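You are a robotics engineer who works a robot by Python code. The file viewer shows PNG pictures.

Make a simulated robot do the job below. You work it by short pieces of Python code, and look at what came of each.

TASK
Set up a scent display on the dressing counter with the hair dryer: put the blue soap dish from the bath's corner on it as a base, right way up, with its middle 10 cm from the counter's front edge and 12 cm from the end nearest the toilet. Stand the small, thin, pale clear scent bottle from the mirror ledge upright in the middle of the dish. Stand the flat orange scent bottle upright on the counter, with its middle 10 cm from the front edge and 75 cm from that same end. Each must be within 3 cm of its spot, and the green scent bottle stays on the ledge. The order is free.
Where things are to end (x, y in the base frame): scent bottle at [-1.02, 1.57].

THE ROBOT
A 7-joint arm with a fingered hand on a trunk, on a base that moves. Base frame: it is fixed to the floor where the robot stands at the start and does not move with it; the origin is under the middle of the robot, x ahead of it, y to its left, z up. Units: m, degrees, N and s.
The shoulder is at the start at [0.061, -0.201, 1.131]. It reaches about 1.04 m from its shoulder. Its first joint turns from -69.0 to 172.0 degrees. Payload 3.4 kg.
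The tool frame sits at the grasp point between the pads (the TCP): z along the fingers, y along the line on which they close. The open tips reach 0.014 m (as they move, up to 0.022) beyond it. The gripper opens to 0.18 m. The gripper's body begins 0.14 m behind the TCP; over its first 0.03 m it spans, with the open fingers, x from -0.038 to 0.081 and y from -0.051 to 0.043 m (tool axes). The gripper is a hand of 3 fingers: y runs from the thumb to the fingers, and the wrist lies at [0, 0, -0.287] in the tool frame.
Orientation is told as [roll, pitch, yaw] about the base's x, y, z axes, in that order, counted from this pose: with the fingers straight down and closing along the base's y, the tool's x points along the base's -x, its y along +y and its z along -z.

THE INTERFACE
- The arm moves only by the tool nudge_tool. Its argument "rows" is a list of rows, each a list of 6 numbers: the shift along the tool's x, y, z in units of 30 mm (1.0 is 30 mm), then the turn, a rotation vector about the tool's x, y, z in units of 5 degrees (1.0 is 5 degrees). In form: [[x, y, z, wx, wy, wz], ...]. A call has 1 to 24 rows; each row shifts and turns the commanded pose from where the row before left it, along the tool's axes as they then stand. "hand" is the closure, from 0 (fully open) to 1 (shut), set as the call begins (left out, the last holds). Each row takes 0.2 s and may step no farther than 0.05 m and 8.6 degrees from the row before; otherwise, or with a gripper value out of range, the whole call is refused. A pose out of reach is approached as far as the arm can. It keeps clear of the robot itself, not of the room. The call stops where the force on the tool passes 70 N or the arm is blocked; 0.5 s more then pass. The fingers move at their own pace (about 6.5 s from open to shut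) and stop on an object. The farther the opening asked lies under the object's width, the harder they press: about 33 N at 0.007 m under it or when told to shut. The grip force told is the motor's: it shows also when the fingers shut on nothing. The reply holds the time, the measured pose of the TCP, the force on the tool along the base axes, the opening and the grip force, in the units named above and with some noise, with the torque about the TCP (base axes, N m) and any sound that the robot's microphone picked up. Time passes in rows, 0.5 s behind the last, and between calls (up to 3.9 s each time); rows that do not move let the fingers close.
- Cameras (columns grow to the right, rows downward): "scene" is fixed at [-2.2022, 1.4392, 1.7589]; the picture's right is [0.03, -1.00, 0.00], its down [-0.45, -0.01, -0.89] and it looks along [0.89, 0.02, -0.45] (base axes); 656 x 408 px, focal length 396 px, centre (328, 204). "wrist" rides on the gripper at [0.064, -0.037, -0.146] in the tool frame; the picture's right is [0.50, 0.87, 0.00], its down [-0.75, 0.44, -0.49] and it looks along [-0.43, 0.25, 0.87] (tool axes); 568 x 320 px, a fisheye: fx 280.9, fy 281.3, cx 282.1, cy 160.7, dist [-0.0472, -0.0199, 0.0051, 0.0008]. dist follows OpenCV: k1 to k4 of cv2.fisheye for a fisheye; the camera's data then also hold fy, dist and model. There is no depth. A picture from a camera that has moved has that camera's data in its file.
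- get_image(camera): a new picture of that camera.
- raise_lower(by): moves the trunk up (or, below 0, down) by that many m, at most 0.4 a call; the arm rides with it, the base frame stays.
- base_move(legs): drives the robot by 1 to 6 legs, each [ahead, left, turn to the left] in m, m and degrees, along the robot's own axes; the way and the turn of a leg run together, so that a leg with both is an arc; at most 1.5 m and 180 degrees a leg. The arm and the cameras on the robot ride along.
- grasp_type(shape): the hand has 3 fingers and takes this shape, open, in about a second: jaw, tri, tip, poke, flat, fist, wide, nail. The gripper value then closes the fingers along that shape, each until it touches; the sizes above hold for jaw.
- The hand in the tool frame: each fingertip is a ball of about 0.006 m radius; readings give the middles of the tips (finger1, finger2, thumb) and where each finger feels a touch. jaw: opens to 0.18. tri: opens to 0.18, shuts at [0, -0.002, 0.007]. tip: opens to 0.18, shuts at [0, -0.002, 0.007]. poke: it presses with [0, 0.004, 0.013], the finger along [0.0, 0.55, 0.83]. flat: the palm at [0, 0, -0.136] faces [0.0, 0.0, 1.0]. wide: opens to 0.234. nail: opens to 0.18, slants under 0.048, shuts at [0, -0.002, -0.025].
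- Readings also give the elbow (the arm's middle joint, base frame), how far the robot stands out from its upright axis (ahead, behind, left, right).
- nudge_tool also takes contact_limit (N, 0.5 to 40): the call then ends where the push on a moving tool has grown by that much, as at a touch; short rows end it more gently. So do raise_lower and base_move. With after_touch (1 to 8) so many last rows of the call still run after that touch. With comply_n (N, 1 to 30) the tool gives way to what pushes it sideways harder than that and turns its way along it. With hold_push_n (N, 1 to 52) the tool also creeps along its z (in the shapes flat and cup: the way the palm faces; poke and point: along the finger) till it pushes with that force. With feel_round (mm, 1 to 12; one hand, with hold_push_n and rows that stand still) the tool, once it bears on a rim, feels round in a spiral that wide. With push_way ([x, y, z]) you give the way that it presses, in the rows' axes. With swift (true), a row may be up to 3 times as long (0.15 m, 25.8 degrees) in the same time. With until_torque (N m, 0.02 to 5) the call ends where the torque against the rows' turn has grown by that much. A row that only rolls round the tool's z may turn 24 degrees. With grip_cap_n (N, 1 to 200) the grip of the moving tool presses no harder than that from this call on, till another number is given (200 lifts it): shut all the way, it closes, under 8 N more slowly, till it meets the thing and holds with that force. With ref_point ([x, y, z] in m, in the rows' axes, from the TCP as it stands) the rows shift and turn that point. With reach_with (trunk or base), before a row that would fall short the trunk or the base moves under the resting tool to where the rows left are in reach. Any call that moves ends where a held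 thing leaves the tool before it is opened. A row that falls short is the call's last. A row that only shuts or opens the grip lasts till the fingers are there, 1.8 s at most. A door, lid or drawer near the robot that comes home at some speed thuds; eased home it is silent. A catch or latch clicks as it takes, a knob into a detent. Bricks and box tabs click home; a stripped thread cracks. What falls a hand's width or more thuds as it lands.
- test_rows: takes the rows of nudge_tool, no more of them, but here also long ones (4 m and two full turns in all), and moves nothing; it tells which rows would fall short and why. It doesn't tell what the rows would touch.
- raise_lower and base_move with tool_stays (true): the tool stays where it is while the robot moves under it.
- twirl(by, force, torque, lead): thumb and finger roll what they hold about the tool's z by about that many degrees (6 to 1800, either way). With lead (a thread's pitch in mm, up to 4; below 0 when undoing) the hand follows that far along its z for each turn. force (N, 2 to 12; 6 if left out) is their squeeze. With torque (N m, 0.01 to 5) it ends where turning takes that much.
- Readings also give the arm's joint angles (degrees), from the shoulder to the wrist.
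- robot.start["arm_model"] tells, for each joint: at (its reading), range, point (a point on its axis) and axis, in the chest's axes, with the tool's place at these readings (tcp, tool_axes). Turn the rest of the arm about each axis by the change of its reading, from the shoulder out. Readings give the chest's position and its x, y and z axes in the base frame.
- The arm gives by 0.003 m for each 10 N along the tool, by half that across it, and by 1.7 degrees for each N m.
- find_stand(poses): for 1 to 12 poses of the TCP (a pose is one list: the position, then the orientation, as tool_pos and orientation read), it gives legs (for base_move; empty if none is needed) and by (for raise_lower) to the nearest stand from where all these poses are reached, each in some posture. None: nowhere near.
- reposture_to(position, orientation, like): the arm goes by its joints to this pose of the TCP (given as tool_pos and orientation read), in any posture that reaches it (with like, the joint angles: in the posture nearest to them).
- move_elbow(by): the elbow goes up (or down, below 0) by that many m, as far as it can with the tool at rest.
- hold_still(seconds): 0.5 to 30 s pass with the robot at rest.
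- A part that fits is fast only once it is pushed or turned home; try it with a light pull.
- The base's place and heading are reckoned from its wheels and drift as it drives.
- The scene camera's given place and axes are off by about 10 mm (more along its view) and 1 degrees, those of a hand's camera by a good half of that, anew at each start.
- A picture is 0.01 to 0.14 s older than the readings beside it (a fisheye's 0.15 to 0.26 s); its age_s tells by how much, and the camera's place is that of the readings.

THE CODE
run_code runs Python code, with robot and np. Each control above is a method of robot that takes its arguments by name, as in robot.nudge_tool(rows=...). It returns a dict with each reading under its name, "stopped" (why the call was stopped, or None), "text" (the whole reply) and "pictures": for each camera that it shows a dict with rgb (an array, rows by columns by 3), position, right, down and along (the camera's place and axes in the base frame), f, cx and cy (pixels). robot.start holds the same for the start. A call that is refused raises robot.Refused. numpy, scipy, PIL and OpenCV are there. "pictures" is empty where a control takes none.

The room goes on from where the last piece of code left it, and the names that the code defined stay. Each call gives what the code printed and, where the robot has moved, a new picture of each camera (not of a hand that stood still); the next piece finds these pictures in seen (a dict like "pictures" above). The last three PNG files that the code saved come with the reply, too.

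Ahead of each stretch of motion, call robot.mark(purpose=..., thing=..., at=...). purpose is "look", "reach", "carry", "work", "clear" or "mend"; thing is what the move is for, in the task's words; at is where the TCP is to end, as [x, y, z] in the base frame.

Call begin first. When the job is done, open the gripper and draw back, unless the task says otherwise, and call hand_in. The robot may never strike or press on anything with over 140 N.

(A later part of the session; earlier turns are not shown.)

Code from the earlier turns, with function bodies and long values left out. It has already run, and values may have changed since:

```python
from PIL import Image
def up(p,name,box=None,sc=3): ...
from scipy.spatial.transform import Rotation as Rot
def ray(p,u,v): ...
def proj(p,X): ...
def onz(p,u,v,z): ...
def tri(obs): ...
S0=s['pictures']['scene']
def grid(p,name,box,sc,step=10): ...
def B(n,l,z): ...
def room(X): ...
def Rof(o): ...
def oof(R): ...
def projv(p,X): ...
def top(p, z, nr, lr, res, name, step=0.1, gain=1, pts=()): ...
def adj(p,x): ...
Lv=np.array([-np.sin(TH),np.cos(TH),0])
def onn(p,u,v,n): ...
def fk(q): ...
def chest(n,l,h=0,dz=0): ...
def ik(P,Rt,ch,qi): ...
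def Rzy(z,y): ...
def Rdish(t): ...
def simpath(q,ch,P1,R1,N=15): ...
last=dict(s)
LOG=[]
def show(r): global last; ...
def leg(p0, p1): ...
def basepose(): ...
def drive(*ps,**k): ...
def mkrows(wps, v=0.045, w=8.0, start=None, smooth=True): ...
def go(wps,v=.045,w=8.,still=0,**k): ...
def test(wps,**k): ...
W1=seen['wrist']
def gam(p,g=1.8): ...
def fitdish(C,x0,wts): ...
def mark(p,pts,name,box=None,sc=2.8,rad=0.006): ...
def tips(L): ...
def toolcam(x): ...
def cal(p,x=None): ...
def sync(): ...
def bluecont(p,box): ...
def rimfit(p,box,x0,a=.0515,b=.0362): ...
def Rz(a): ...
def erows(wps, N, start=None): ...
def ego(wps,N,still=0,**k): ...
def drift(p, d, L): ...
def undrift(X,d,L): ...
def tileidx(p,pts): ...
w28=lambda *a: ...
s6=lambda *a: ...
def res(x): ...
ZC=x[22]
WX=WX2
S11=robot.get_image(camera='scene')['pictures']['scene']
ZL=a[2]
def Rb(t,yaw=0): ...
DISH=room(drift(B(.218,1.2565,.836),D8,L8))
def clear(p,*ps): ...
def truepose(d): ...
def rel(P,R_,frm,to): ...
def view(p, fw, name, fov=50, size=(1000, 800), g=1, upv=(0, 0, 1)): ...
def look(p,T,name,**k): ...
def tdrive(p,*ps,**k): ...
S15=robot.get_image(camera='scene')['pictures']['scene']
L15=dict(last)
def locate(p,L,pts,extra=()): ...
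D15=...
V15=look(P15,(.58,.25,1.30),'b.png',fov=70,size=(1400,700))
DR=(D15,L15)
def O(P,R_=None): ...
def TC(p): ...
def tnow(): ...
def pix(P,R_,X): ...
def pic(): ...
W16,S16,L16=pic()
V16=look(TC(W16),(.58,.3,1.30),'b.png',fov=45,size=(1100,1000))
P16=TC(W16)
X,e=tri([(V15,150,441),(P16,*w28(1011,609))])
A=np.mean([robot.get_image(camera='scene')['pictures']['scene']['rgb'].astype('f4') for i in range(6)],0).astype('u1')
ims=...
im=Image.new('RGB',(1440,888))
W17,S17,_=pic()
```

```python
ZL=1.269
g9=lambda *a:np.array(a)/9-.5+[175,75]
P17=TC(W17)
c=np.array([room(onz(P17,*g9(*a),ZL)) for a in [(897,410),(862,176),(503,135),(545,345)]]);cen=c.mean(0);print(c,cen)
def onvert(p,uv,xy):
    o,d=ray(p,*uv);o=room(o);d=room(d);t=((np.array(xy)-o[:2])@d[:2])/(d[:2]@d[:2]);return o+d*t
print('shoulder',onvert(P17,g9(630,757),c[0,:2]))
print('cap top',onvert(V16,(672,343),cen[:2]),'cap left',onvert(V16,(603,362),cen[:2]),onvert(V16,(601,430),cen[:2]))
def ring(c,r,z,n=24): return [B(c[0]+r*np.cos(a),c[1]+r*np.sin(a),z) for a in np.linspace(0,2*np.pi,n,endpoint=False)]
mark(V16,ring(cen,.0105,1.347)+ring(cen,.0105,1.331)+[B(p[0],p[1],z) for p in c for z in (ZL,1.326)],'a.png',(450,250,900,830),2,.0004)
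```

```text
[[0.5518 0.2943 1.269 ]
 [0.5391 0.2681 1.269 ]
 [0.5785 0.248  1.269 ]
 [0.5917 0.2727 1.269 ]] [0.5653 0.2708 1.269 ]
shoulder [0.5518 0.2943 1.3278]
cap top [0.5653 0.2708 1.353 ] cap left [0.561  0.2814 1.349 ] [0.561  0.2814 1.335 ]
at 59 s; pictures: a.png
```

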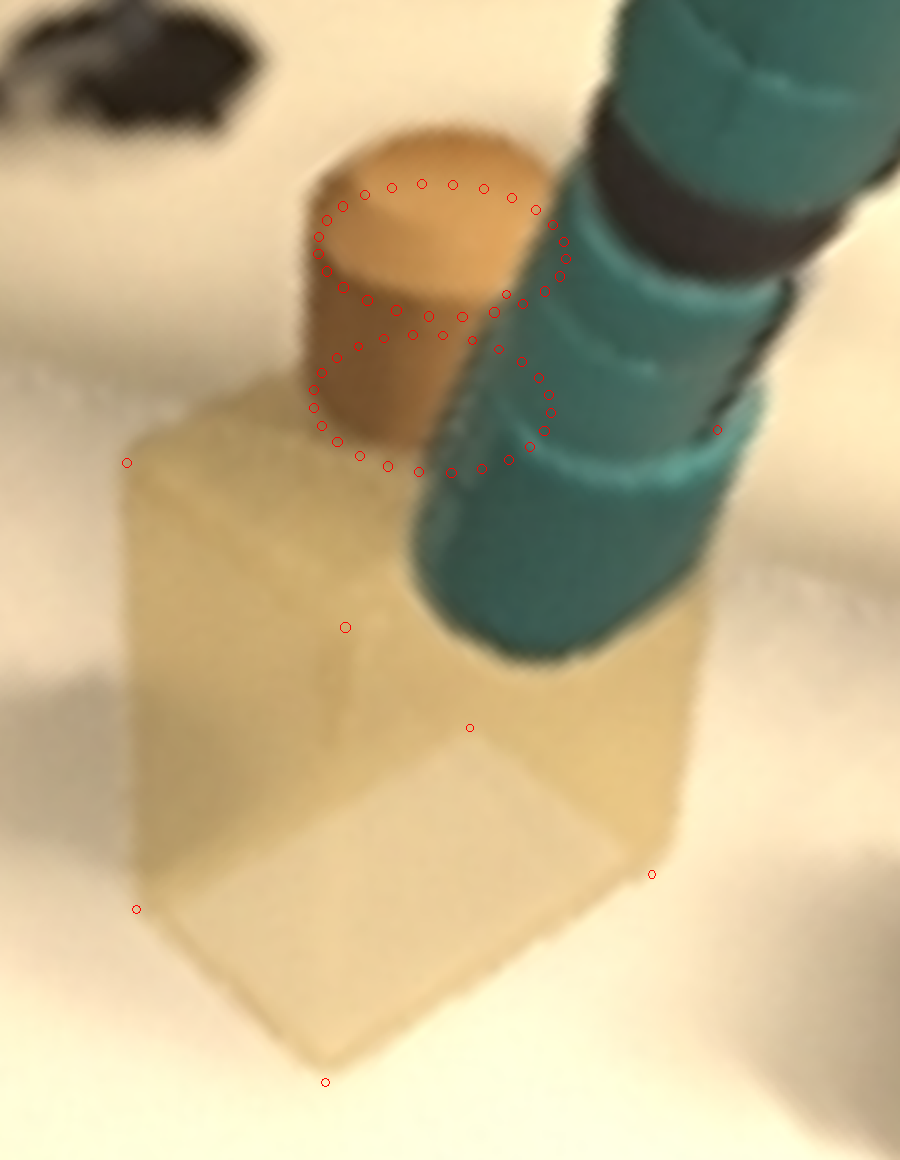

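```python
for t in (8,10,12,15):
    wp=[O((.556,.271,1.376),Rb(t)),O((.564,.271,1.349),Rb(t))]
    tx=robot.test_rows(rows=erows(wp,10))['text'];print(t,tx)
    if tx.startswith('every') and t>=12: break
TB=t
robot.mark(purpose='reach',thing='pale clear scent bottle',at=list(B(*wp[1][0])))
r=ego(wp[:1],8,hand=.68);tnow()
W18,S18,L18=pic();P18=TC(W18)
V18=look(P18,(.565,.271,1.32),None,fov=36,size=(1000,1000))
mark(V18,ring(cen,.0115,1.349)+[B(p[0],p[1],z) for p in c for z in (ZL,1.328)]+[drift(t,*DR) for t in tips(L18)],'a.png',None,1,.0004)
```

```text
8 every row is in reach
fingertips at the last pose, as now bent (base frame): [[0.165, 0.582, 1.337], [0.184, 0.652, 1.346], [0.235, 0.6, 1.346]]
10 every row is in reach
fingertips at the last pose, as now bent (base frame): [[0.166, 0.583, 1.335], [0.184, 0.653, 1.346], [0.235, 0.6, 1.346]]
12 every row is in reach
fingertips at the last pose, as now bent (base frame): [[0.166, 0.583, 1.334], [0.184, 0.653, 1.347], [0.235, 0.601, 1.347]]
stop: None | t 60.8 tcp(room) [0.5355 0.3371 1.3774] z [ 0.21   0.016 -0.978] y [-0.556  0.825 -0.106]
  F [0.5, -0.2, -0.1] M [0.0, -0.02, 0.01] w 0.0565 gf 0.0 q [-17.5, 144.0, 22.9, 38.4, -59.3, 112.4, 106.8]
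  base [-0.1199 -0.008 ] 73.9 elbow [0.333  0.0592 1.4735] chest [-0.108   0.0159  1.1885] out [0.585, 0.285, 0.258, 0.595]
  tips [[0.0296, 0.0175, 0.0067], [-0.0299, 0.0172, 0.0087], [-0.0005, -0.0357, 0.008]] {"joints allow a turn about the tool's z of": [60.0, -280.0], 'stops so far': 1}
true tcp [0.5558 0.2712 1.3774] z [ 0.211 -0.001 -0.978]
at 61 s; pictures: scene, wrist, a.png
```

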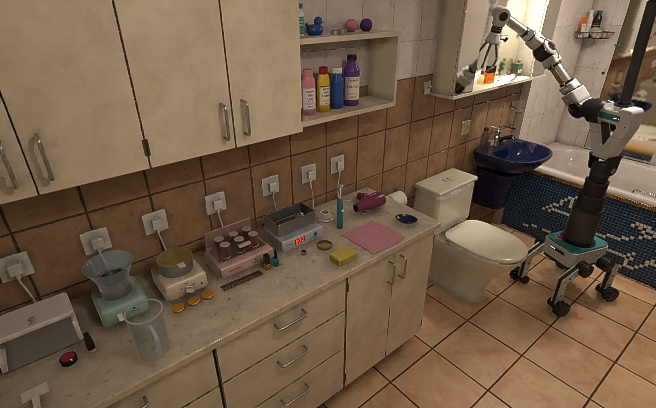

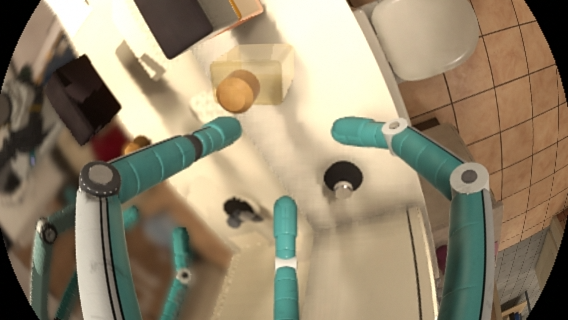

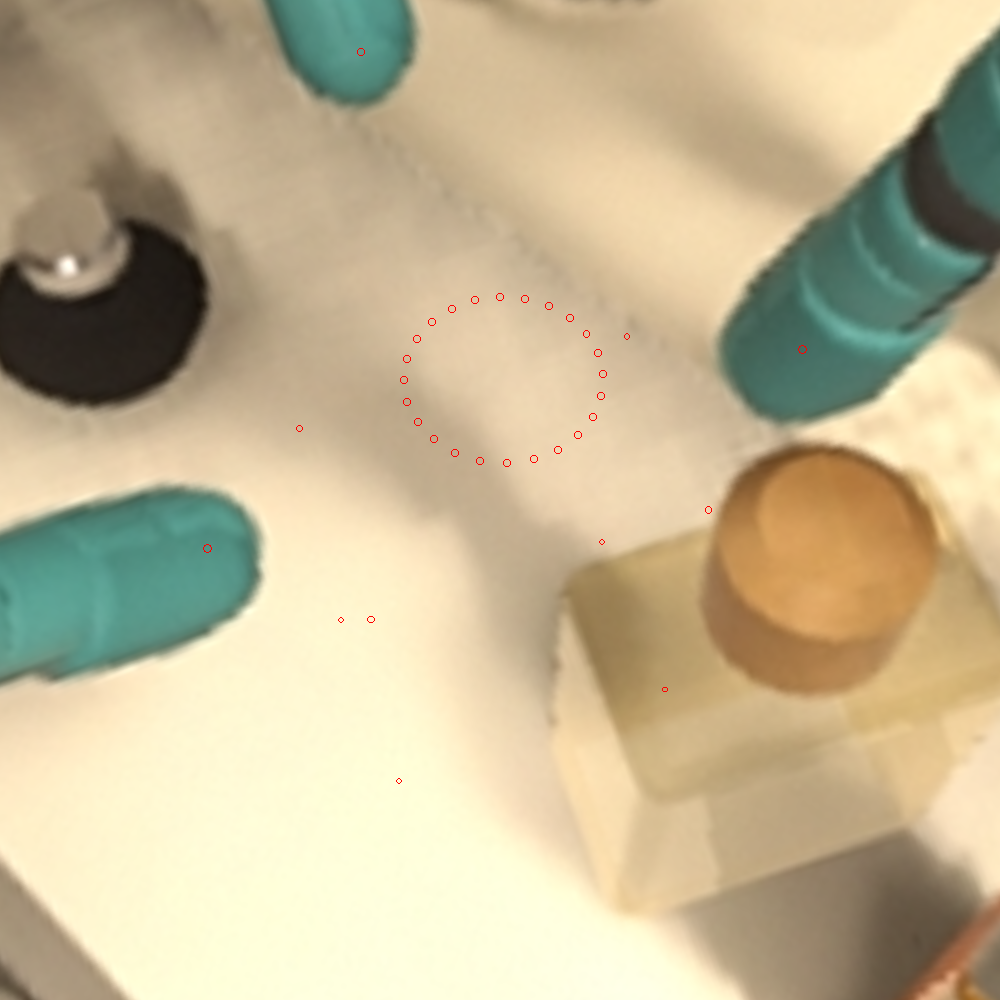

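```python
r=show(robot.hold_still(seconds=1.0))
W19,S19,L19=pic();P19=TC(W19)
ims=[Image.fromarray(p['rgb']).crop((190,20,310,130)).resize((720,660),Image.BICUBIC) for p in (W18,W19)]
im=Image.new('RGB',(1440,660));im.paste(ims[0],(0,0));im.paste(ims[1],(720,0));im.save('a.png')
top(P19,ZL,(.50,.65),(.12,.32),.0002,'b.png',.01)
V19=look(P19,(.565,.225,1.32),'c.png',fov=36,size=(1000,1000))
```

```text
stop: None | t 61.8 tcp(room) [0.5354 0.3374 1.3773] z [ 0.21   0.016 -0.978] y [-0.556  0.825 -0.106]
  F [-0.8, -0.6, -0.1] M [0.04, 0.0, -0.01] w 0.0565 gf 0.1 q [-17.4, 144.0, 22.9, 38.5, -59.3, 112.3, 106.8]
  base [-0.1199 -0.008 ] 73.9 elbow [0.3321 0.0587 1.4731] chest [-0.108   0.0159  1.1885] out [0.586, 0.285, 0.258, 0.594]
  tips [[0.0296, 0.0175, 0.0067], [-0.0299, 0.0172, 0.0087], [-0.0005, -0.0357, 0.008]] {'mean force': [0.29, 0.45, 0.01], 'stops so far': 1}
at 62 s; pictures: scene, wrist, a.png, b.png, c.png
```

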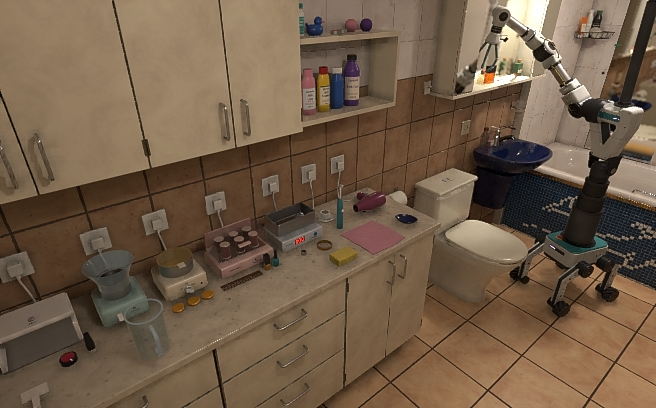

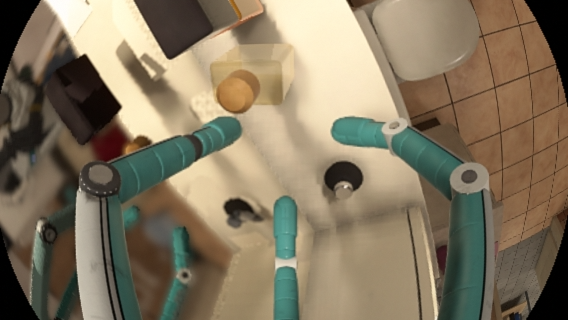

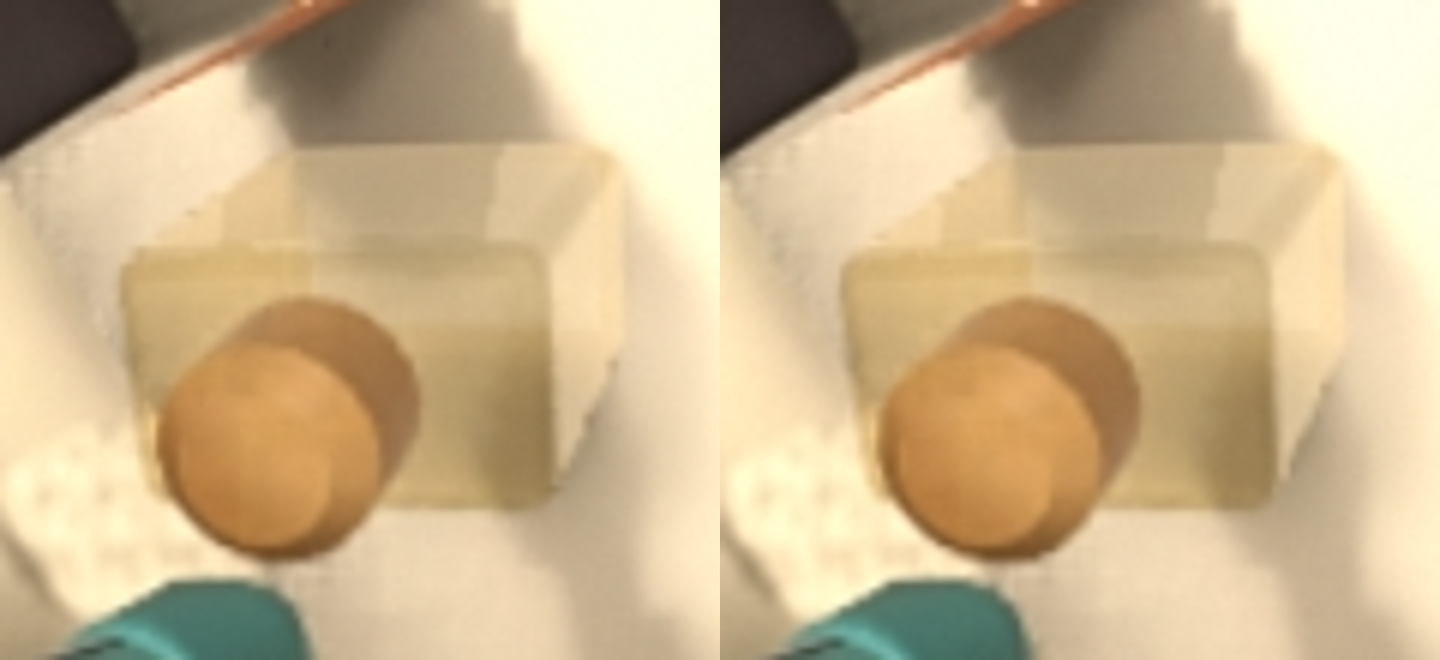

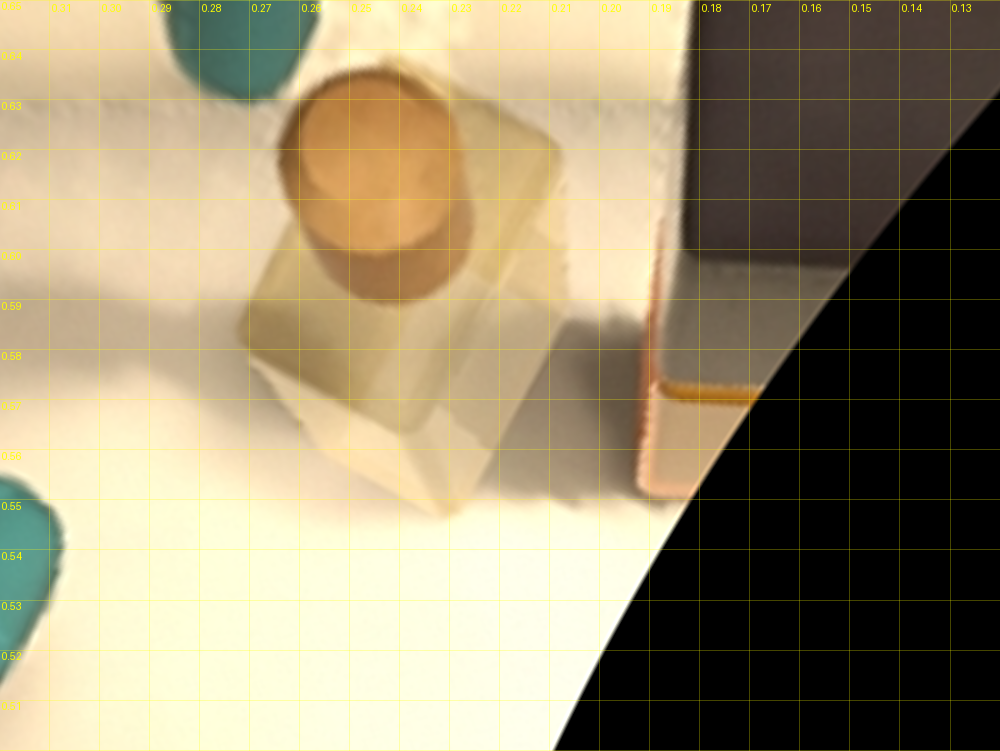

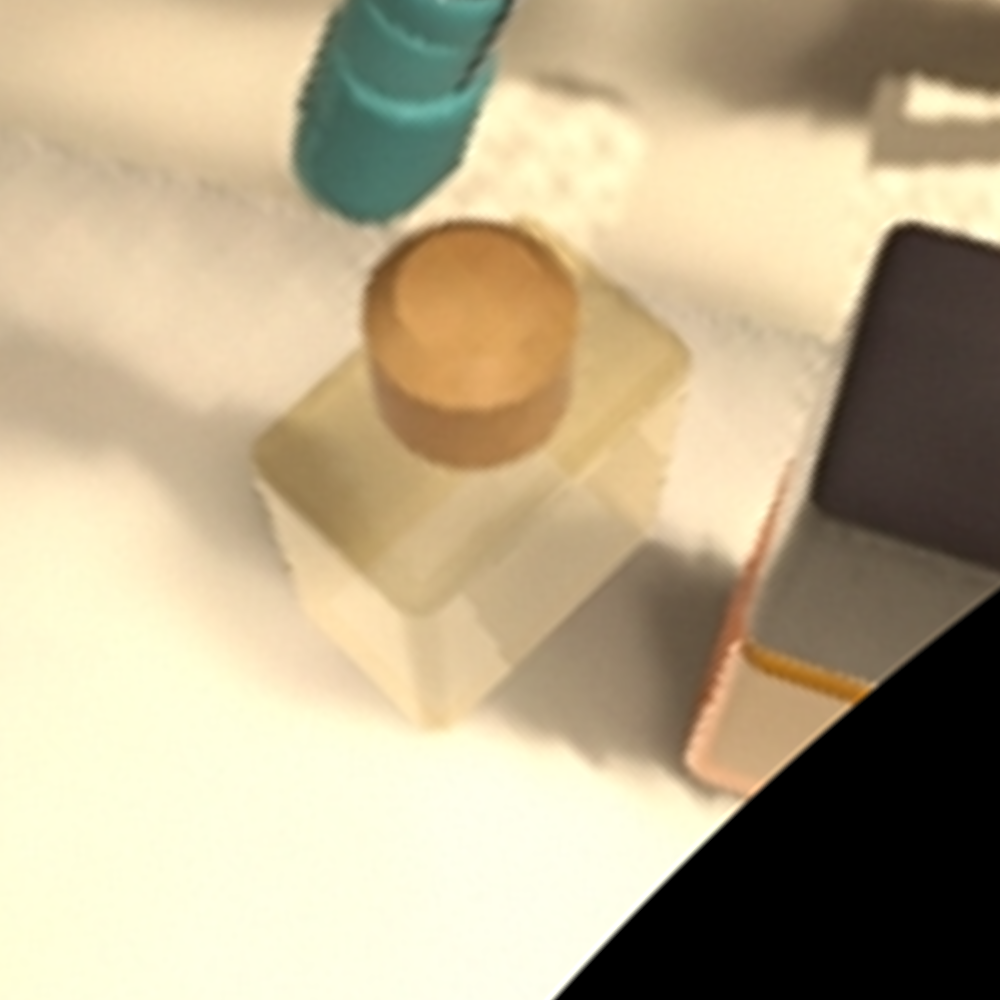

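```python
cb=np.array([room(onz(V19,*a,ZL)) for a in [(300,603),(432,735),(664,530)]]);cen=(cb[0]+cb[2])/2;print(cb,cen)
for z in (1.326,1.33):
    ct=np.array([room(onz(V19,*a,z)) for a in [(247,453),(416,622),(698,360),(522,213)]]);print(z,ct.mean(0),np.linalg.norm(np.roll(ct,-1,0)-ct,axis=1))
print('cap ring',onvert(V19,(470,315),cen[:2]),'top',onvert(V19,(470,288),cen[:2]),'bottom',onvert(V19,(472,378),cen[:2]))
print('orange top',[room(onz(V19,*a,1.374)) for a in [(812,505),(890,218)]])
print('orange FL top',[(room(X),e) for X,e in [tri([(V19,812,505),(P16,*w28(352,250)),(V15,858,152)])]])
print('orange FL bottom',[(room(X),e) for X,e in [tri([(V19,683,778),(P16,*w28(600,92)),(V15,850,458)])]])
T=toolcam(WX)
for uv in [(100,179),(196,147),(228,131)]:
    o,d=ray(T,*uv);print(o+d*((.007 if uv[0]==100 else 0)-o[0])/d[0])
def Rg(t,a): return Rot.from_rotvec(-Lv*np.radians(t)).as_matrix()@Rz(120+a)@Rdish(0)
def fingerpts(P,R_,r):
    rk=.066+(r-.035)*.32;o=[]
    for az in (30,150,-90):
        u=np.array([np.cos(np.radians(az)),np.sin(np.radians(az)),0])
        for t in np.linspace(0,1,15): o.append(np.array(P)+room(R_@(u*(r+(rk-r)*t)+[0,0,.007-.065*t])))
    return np.array(o)
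```

```text
[[0.5603 0.2562 1.269 ]
 [0.546  0.2301 1.269 ]
 [0.5884 0.2046 1.269 ]] [0.5743 0.2304 1.269 ]
1.326 [0.5738 0.231  1.326 ] [0.0303 0.049  0.031  0.0485]
1.33 [0.5719 0.2303 1.33  ] [0.0296 0.0479 0.0303 0.0473]
cap ring [0.5741 0.2312 1.3478] top [0.5741 0.2311 1.3535] bottom [0.5741 0.2312 1.3328]
orange top [array([0.55  , 0.1924, 1.374 ]), array([0.5809, 0.1914, 1.374 ])]
orange FL top [(array([0.5506, 0.1919, 1.3758]), [0.0013848257050905312, 0.0025482321086961134, 0.001638398837740385])]
orange FL bottom [(array([0.5512, 0.1915, 1.2712]), [0.0015475180401713852, 0.0022941108626641335, 0.001194546338173027])]
[ 0.007  -0.0674 -0.0767]
[ 0.     -0.0466 -0.0257]
[ 0.    -0.036  0.003]
at 62 s; pictures: none, as the robot has not moved
```

```python
RG=Rg(12,18);G=np.array([.574,.231,1.341])-.007*room(RG[:,2])
robot.mark(purpose='reach',thing='pale clear scent bottle',at=list(B(*O(G)[0])))
wp=[O(G+[-.003,.002,.026],RG),O(G,RG)]
tx=robot.test_rows(rows=erows(wp,10))['text'];print(tx)
if tx.startswith('every'):
    r=ego(wp,10,hand=.76);tnow()
    W20,S20,L20=pic();P20=TC(W20)
    V20=look(P20,(.574,.231,1.33),None,fov=40,size=(1000,1000))
    mark(V20,ring(cen,.0115,1.348)+[drift(t,*DR) for t in tips(L20)],'a.png',None,1,.0004)
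    print([room(drift(t,*DR)) for t in tips(L20)])
```

```text
every row is in reach
fingertips at the last pose, as now bent (base frame): [[0.214, 0.559, 1.333], [0.211, 0.618, 1.341], [0.264, 0.591, 1.345]]
stop: None | t 64.5 tcp(room) [0.5533 0.2986 1.3507] z [ 0.205  0.015 -0.979] y [-0.776  0.612 -0.153]
  F [-0.2, 0.1, 7.7] M [-0.11, 0.07, -0.01] w 0.0429 gf 0.0 q [-11.4, 136.7, 23.6, 48.3, -64.8, 111.0, 91.4]
  base [-0.1199 -0.0081] 73.9 elbow [0.3592 0.0098 1.459 ] chest [-0.1091  0.0139  1.1896] out [0.55, 0.286, 0.258, 0.625]
  tips [[0.0212, 0.0119, 0.0066], [-0.0244, 0.0142, 0.0068], [0.0001, -0.0285, 0.0069]] {'touch': [[0.0192, 0.0148, 0.0124], None, None], "joints allow a turn about the tool's z of": [80.0, -260.0], 'stops so far': 1}
true tcp [0.5706 0.2315 1.3507] z [ 0.206 -0.001 -0.979]
[array([0.5494, 0.2237, 1.3395]), array([0.5777, 0.2591, 1.3452]), array([0.5927, 0.2123, 1.3483])]
at 65 s; pictures: scene, wrist, a.png
```

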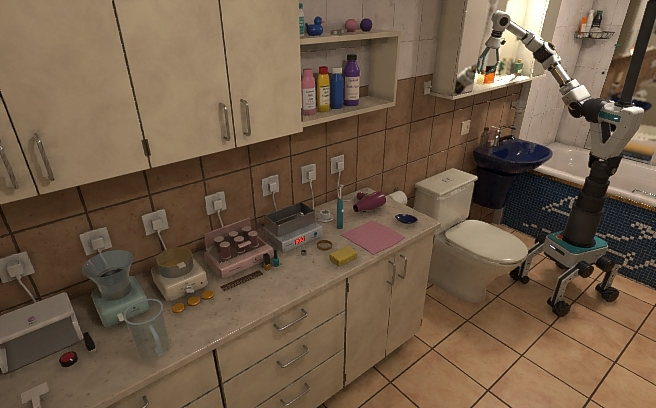

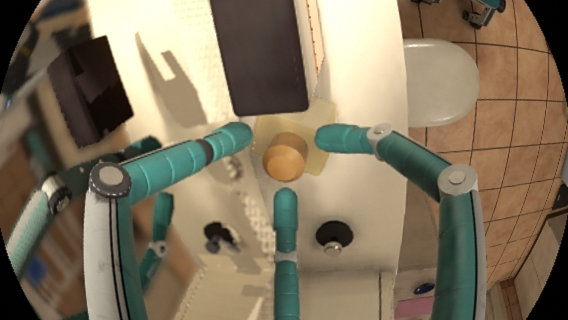

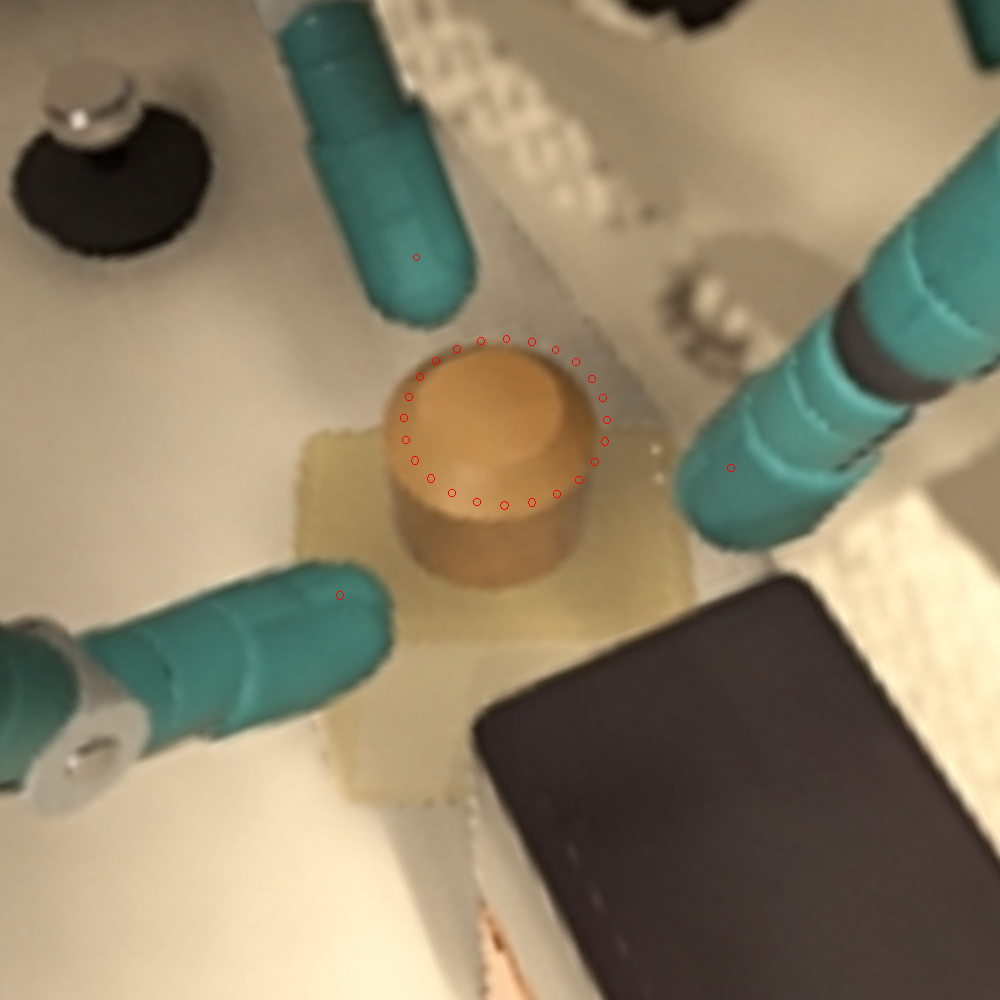

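```python
P,R_=tnow()
r=go([O(P+[-.0005,0,.0035],Rg(10.5,18))],still=7,hand=1.0,grip_cap_n=12);tnow()
W21,S21,L21=pic();P21=TC(W21)
V21=look(P21,(.574,.231,1.33),None,fov=40,size=(1000,1000))
mark(V21,ring(cen,.0115,1.348)+[drift(t,*DR) for t in tips(L21)],'a.png',None,1,.0004)
print([room(drift(t,*DR)) for t in tips(L21)])
```

```text
true tcp [0.5706 0.2315 1.3507] z [ 0.206 -0.001 -0.979]
8 rows
stop: None | t 67.1 tcp(room) [0.5563 0.2979 1.3506] z [ 0.183  0.015 -0.983] y [-0.78   0.611 -0.136]
  F [0.0, 0.4, -0.1] M [0.0, 0.04, 0.0] w 0.0204 gf 8.4 q [-12.0, 136.9, 23.6, 46.6, -64.0, 111.9, 90.4]
  base [-0.1199 -0.008 ] 73.9 elbow [0.3582 0.0141 1.4567] chest [-0.1071  0.0162  1.1903] out [0.542, 0.285, 0.258, 0.632]
  tips [[0.0165, 0.0095, 0.0071], [-0.0114, 0.0071, 0.0071], [0.0005, -0.0149, 0.007]] {'mean force': [-0.07, 0.01, 0.24], 'touch': [[0.0125, 0.0067, 0.0076], [-0.0077, 0.0046, 0.0072], [0.0002, -0.0121, 0.0055]], "joints allow a turn about the tool's z of": [80.0, -260.0], 'stops so far': 1}
true tcp [0.5735 0.2305 1.3506] z [ 0.184  0.    -0.983]
[array([0.557 , 0.2247, 1.3403]), array([0.5772, 0.2438, 1.3441]), array([0.5853, 0.2202, 1.3457])]
at 67 s; pictures: scene, wrist, a.png
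```

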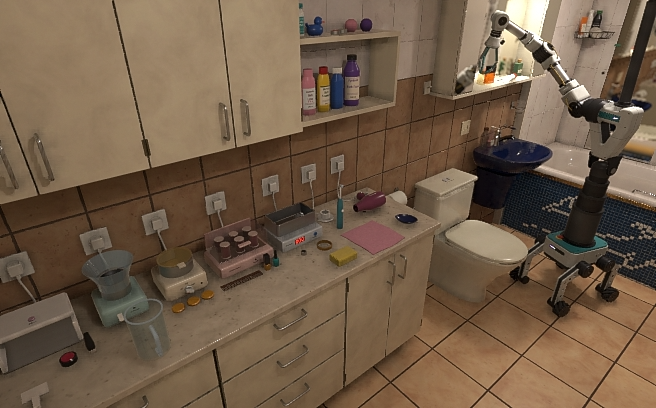

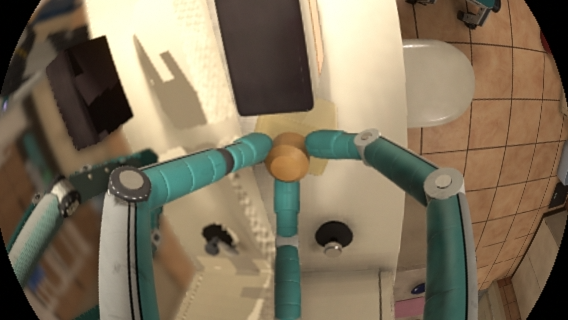

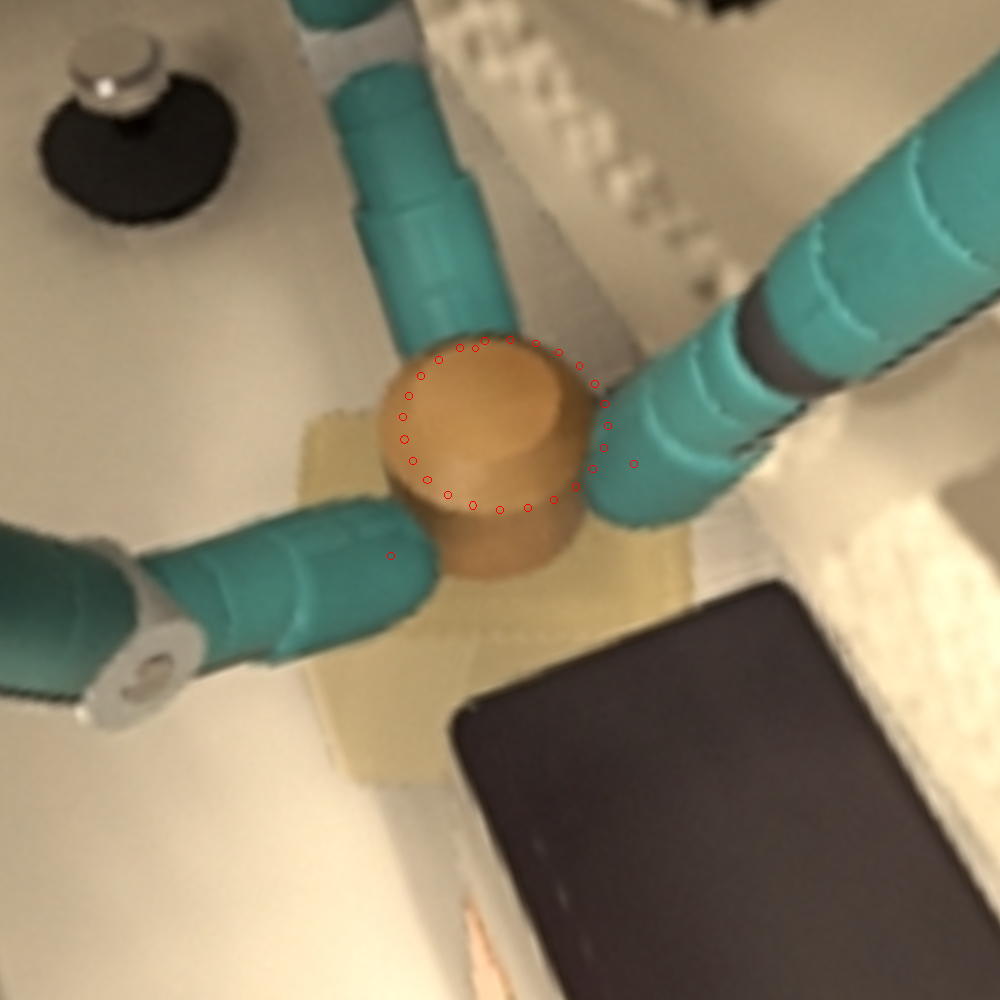

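```python
PG,RGP=tnow()
robot.mark(purpose='carry',thing='pale clear scent bottle',at=list(B(DISH[0],DISH[1],.907)))
r=ego([O(PG+[-.002,.001,.012],RGP),O(PG+[-.025,.008,.022],RGP)],5);tnow()
W22,S22,L22=pic()
def pair(a,b,box,name,sc=6):
    ims=[Image.fromarray(p['rgb']).crop(box) for p in (a,b)];w,h=ims[0].width*sc,ims[0].height*sc
    im=Image.new('RGB',(2*w,h))
    for i,m in enumerate(ims): im.paste(m.resize((w,h),Image.BICUBIC),(i*w,0))
    im.save(name)
pair(W21,W22,(230,80,350,200),'a.png')
```

```text
true tcp [0.5735 0.2305 1.3506] z [ 0.184  0.    -0.983]
stop: None | t 68.6 tcp(room) [0.5309 0.3028 1.3715] z [ 0.185  0.014 -0.983] y [-0.781  0.61  -0.138]
  F [-0.5, -0.7, -1.1] M [0.0, 0.05, -0.01] w 0.02 gf 11.9 q [-11.7, 139.7, 24.1, 45.9, -62.1, 113.9, 91.7]
  base [-0.1198 -0.0081] 73.9 elbow [0.3473 0.0243 1.4713] chest [-0.107   0.0162  1.1903] out [0.54, 0.285, 0.258, 0.605]
  tips [[0.016, 0.0087, 0.0074], [-0.0114, 0.0071, 0.0071], [0.0005, -0.0149, 0.007]] {'touch': [[0.0117, 0.0063, 0.0074], [-0.0083, 0.0053, 0.0074], [-0.0007, -0.0115, 0.006]], "joints allow a turn about the tool's z of": [80.0, -260.0], 'stops so far': 1}
true tcp [0.5486 0.2374 1.3715] z [ 0.185 -0.001 -0.983]
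at 69 s; pictures: scene, wrist, a.png
```

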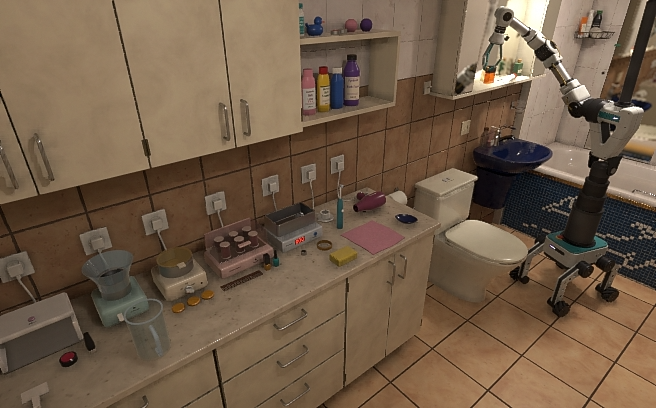

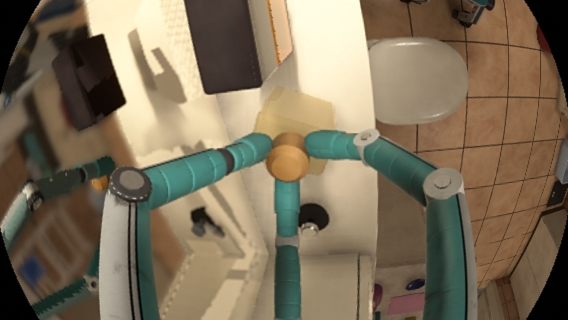

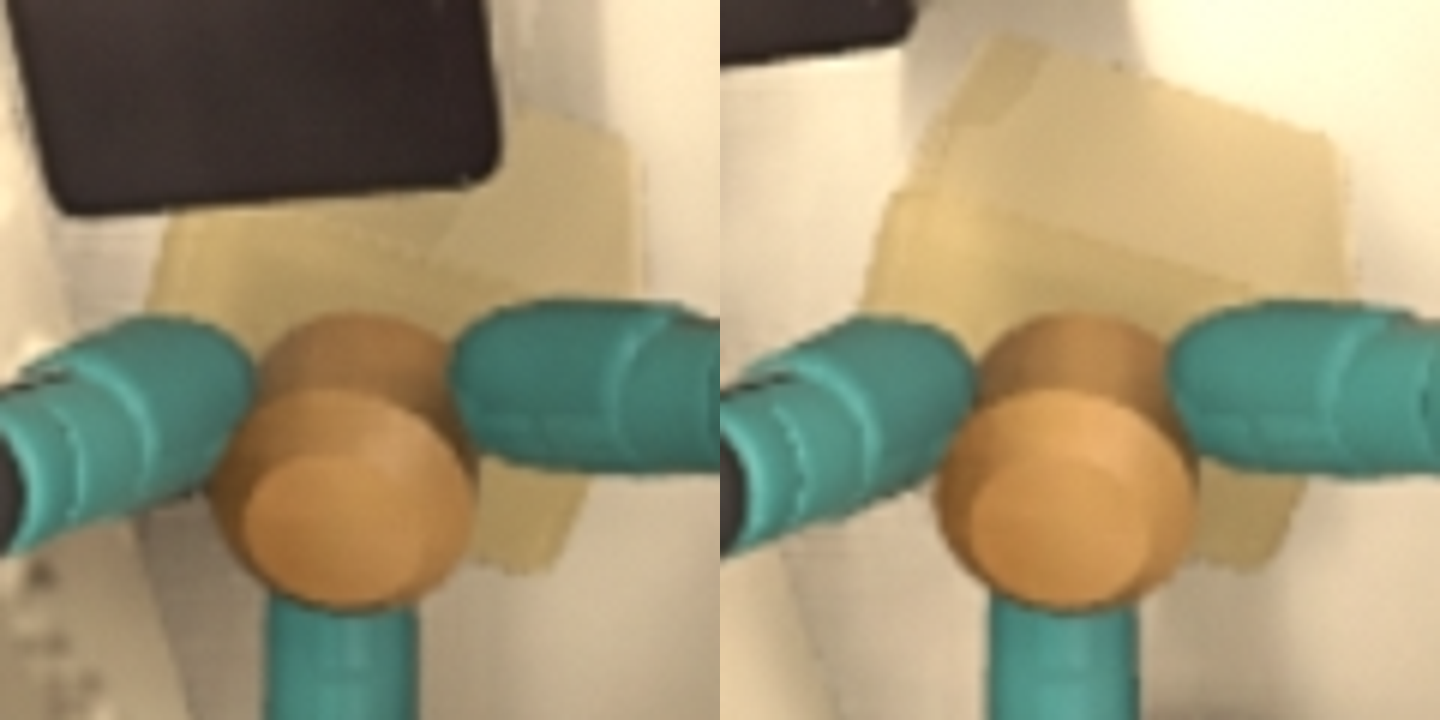

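```python
RP=Rz(62)@RGP
wp=[O((.45,.25,1.368),Rz(10)@RGP),O((.40,.265,1.31),Rz(22)@RGP),O((.37,.30,1.04),RP)]
tx=robot.test_rows(rows=erows(wp,17))['text'];print(tx)
tp=truepose(D15);clear(tp,(-.42,.17,70),(-.40,.86,70))
if tx.startswith('every'):
    r=ego(wp,17);tnow()
    W23,S23,L23=pic();pair(W22,W23,(230,80,350,200),'a.png')
```

```text
every row is in reach
fingertips at the last pose, as now bent (base frame): [[0.044, 0.481, 1.031], [0.021, 0.494, 1.034], [0.04, 0.509, 1.036]]
[0.08 0.08 0.07 0.06 0.06 0.05 0.05 0.05 0.05 0.05 0.06 0.07 0.08 0.1 ] 0.048 min n -0.42
[0.09 0.08 0.07 0.08 0.09 0.11 0.13 0.14 0.16 0.18 0.19 0.21 0.23 0.21] 0.074 min n -0.42
stop: None | t 72.6 tcp(room) [0.3478 0.3532 1.0407] z [ 0.073  0.17  -0.983] y [-0.907 -0.398 -0.136]
  F [0.8, -0.2, -0.9] M [0.0, 0.0, 0.02] w 0.0205 gf 12.0 q [-16.4, 114.4, 28.2, 110.2, -73.6, 79.0, 80.4]
  base [-0.1199 -0.008 ] 73.9 elbow [ 0.4395 -0.0348  1.3423] chest [-0.1069  0.0154  1.1881] out [0.514, 0.285, 0.258, 0.636]
  tips [[0.016, 0.0087, 0.0074], [-0.0114, 0.0071, 0.0071], [0.0005, -0.0149, 0.007]] {'touch': [[0.0118, 0.0075, 0.0071], [-0.0083, 0.0044, 0.0068], [0.0002, -0.0122, 0.0063]], "joints allow a turn about the tool's z of": [110.0, -250.0], 'stops so far': 1}
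true tcp [0.37   0.3021 1.0407] z [ 0.086  0.164 -0.983]
at 73 s; pictures: scene, wrist, a.png
```

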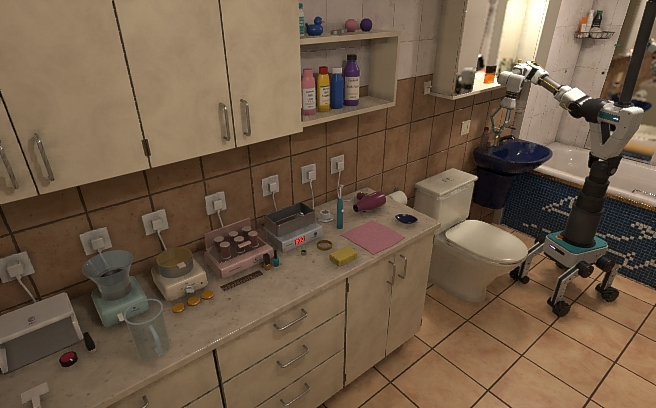

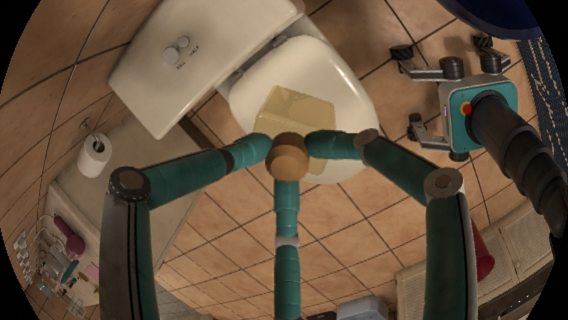

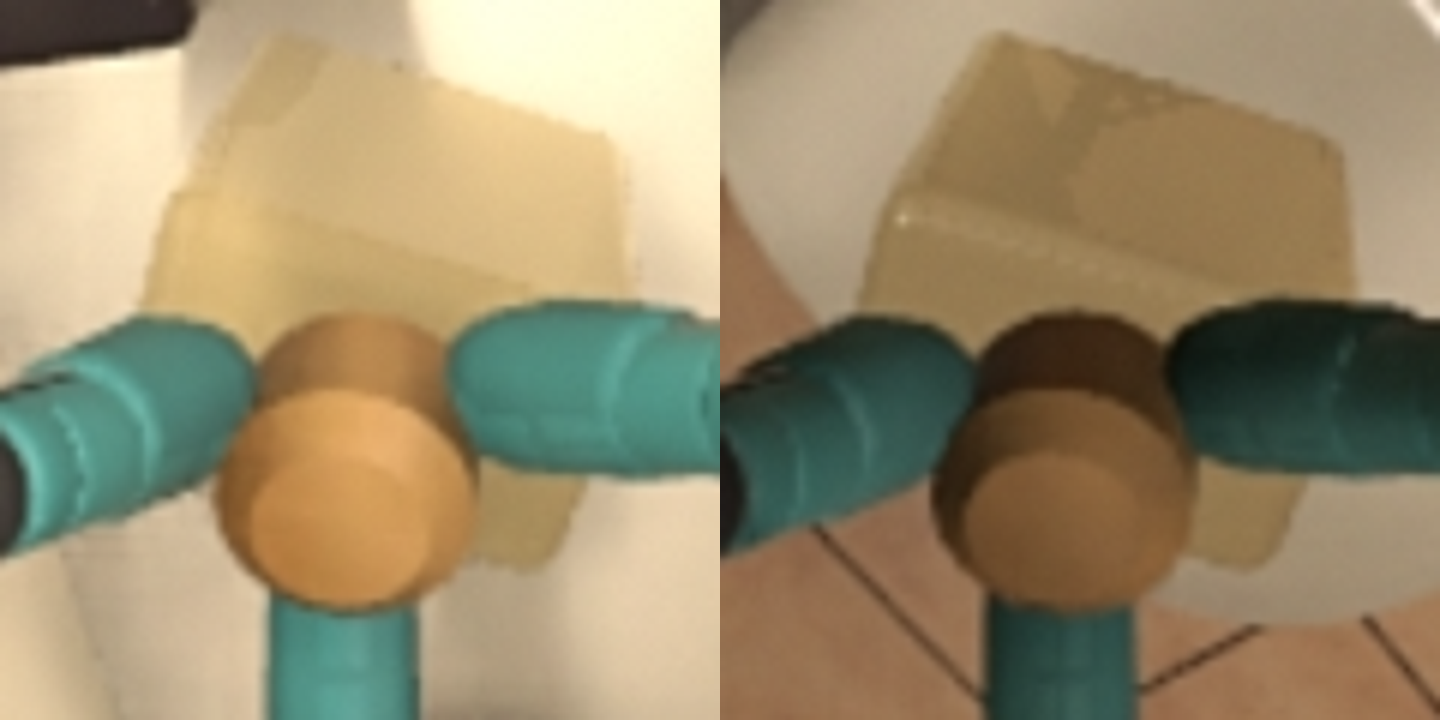

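```python
top(TC(W23),0,(-1.6,.4),(-.6,2.4),.002,'a.png',.2)
clear(tp,(-.42,.10,70),(-.40,.86,70))
print([pix((.094,1.18,1.04),RP,X) for X in [DISH]],[pix((.2,1.21,.97),RP,X) for X in [DISH]],[pix((.257,1.226,.94),RP,X) for X in [DISH]])
```

```text
[0.08 0.08 0.08 0.08 0.08 0.08 0.08 0.08 0.09 0.09 0.1  0.11 0.12 0.13] 0.079 min n -0.42
[0.12 0.09 0.08 0.07 0.08 0.1  0.11 0.13 0.15 0.17 0.19 0.21 0.22 0.21] 0.072 min n -0.42
[array([202.,   1.])] [array([259.,  54.])] [array([306.,  99.])]
at 73 s; pictures: a.png
```

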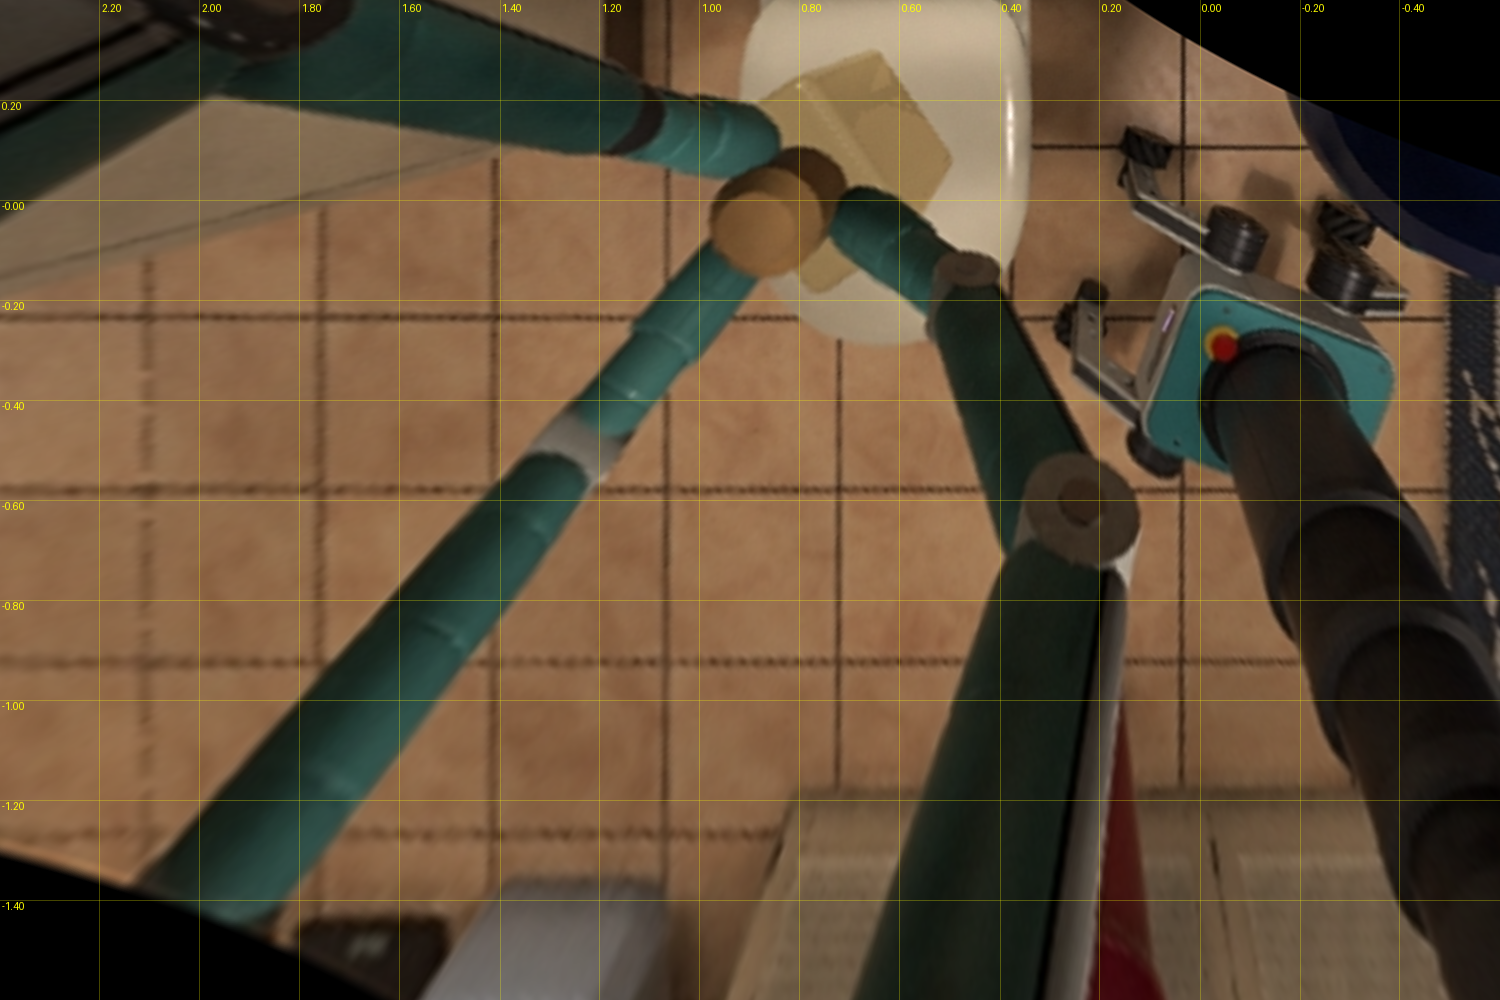

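```python
def carrydrift(d,Lold):
    b=np.r_[last['robot x, y, heading'][:2],0];t=room(drift(b,d,Lold)-b);return np.array([t[0],t[1],d[2]])
r=tdrive(tp,(-.42,.10,70),(-.40,.88,70))
W24,S24,L24=pic();DR=(carrydrift(D15,L15),L24);print(DR[0],truepose(DR[0]));tnow()
up(W24,'a.png',sc=2.8)
top(TC(W24),ZC,(.05,.7),(1.0,1.7),.0006,'b.png',.05,pts=[DISH[:2]])
```

```text
legs [[0.011, 0.319, 0.609], [0.74, 0.248, 0.0]]
stop: None | t 78.7 tcp(room) [-0.0212  1.2704  1.0397] z [ 0.067  0.168 -0.984] y [-0.896 -0.424 -0.133]
  F [0.5, -0.7, -1.2] M [0.02, 0.02, 0.01] w 0.02 gf 11.9 q [-16.2, 114.1, 28.2, 110.2, -73.6, 79.1, 80.3]
  base [-0.4826  0.8925] 75.7 elbow [0.0832 0.8889 1.3379] chest [-0.4677  0.9194  1.1887] out [0.513, 0.288, 0.263, 0.637]
  tips [[0.0143, 0.0081, 0.0068], [-0.0112, 0.0063, 0.0071], [0.0, -0.017, 0.007]] {'touch': [[0.012, 0.0069, 0.0077], [-0.008, 0.0046, 0.0071], [-0.0003, -0.0114, 0.0067]], 'stops so far': 1}
[ 0.0672  0.0125 -0.0787] [-0.4154  0.905  71.1913]
true tcp [0.0743 1.2454 1.0397] z [ 0.08   0.162 -0.984]
at 79 s; pictures: scene, wrist, a.png, b.png
```

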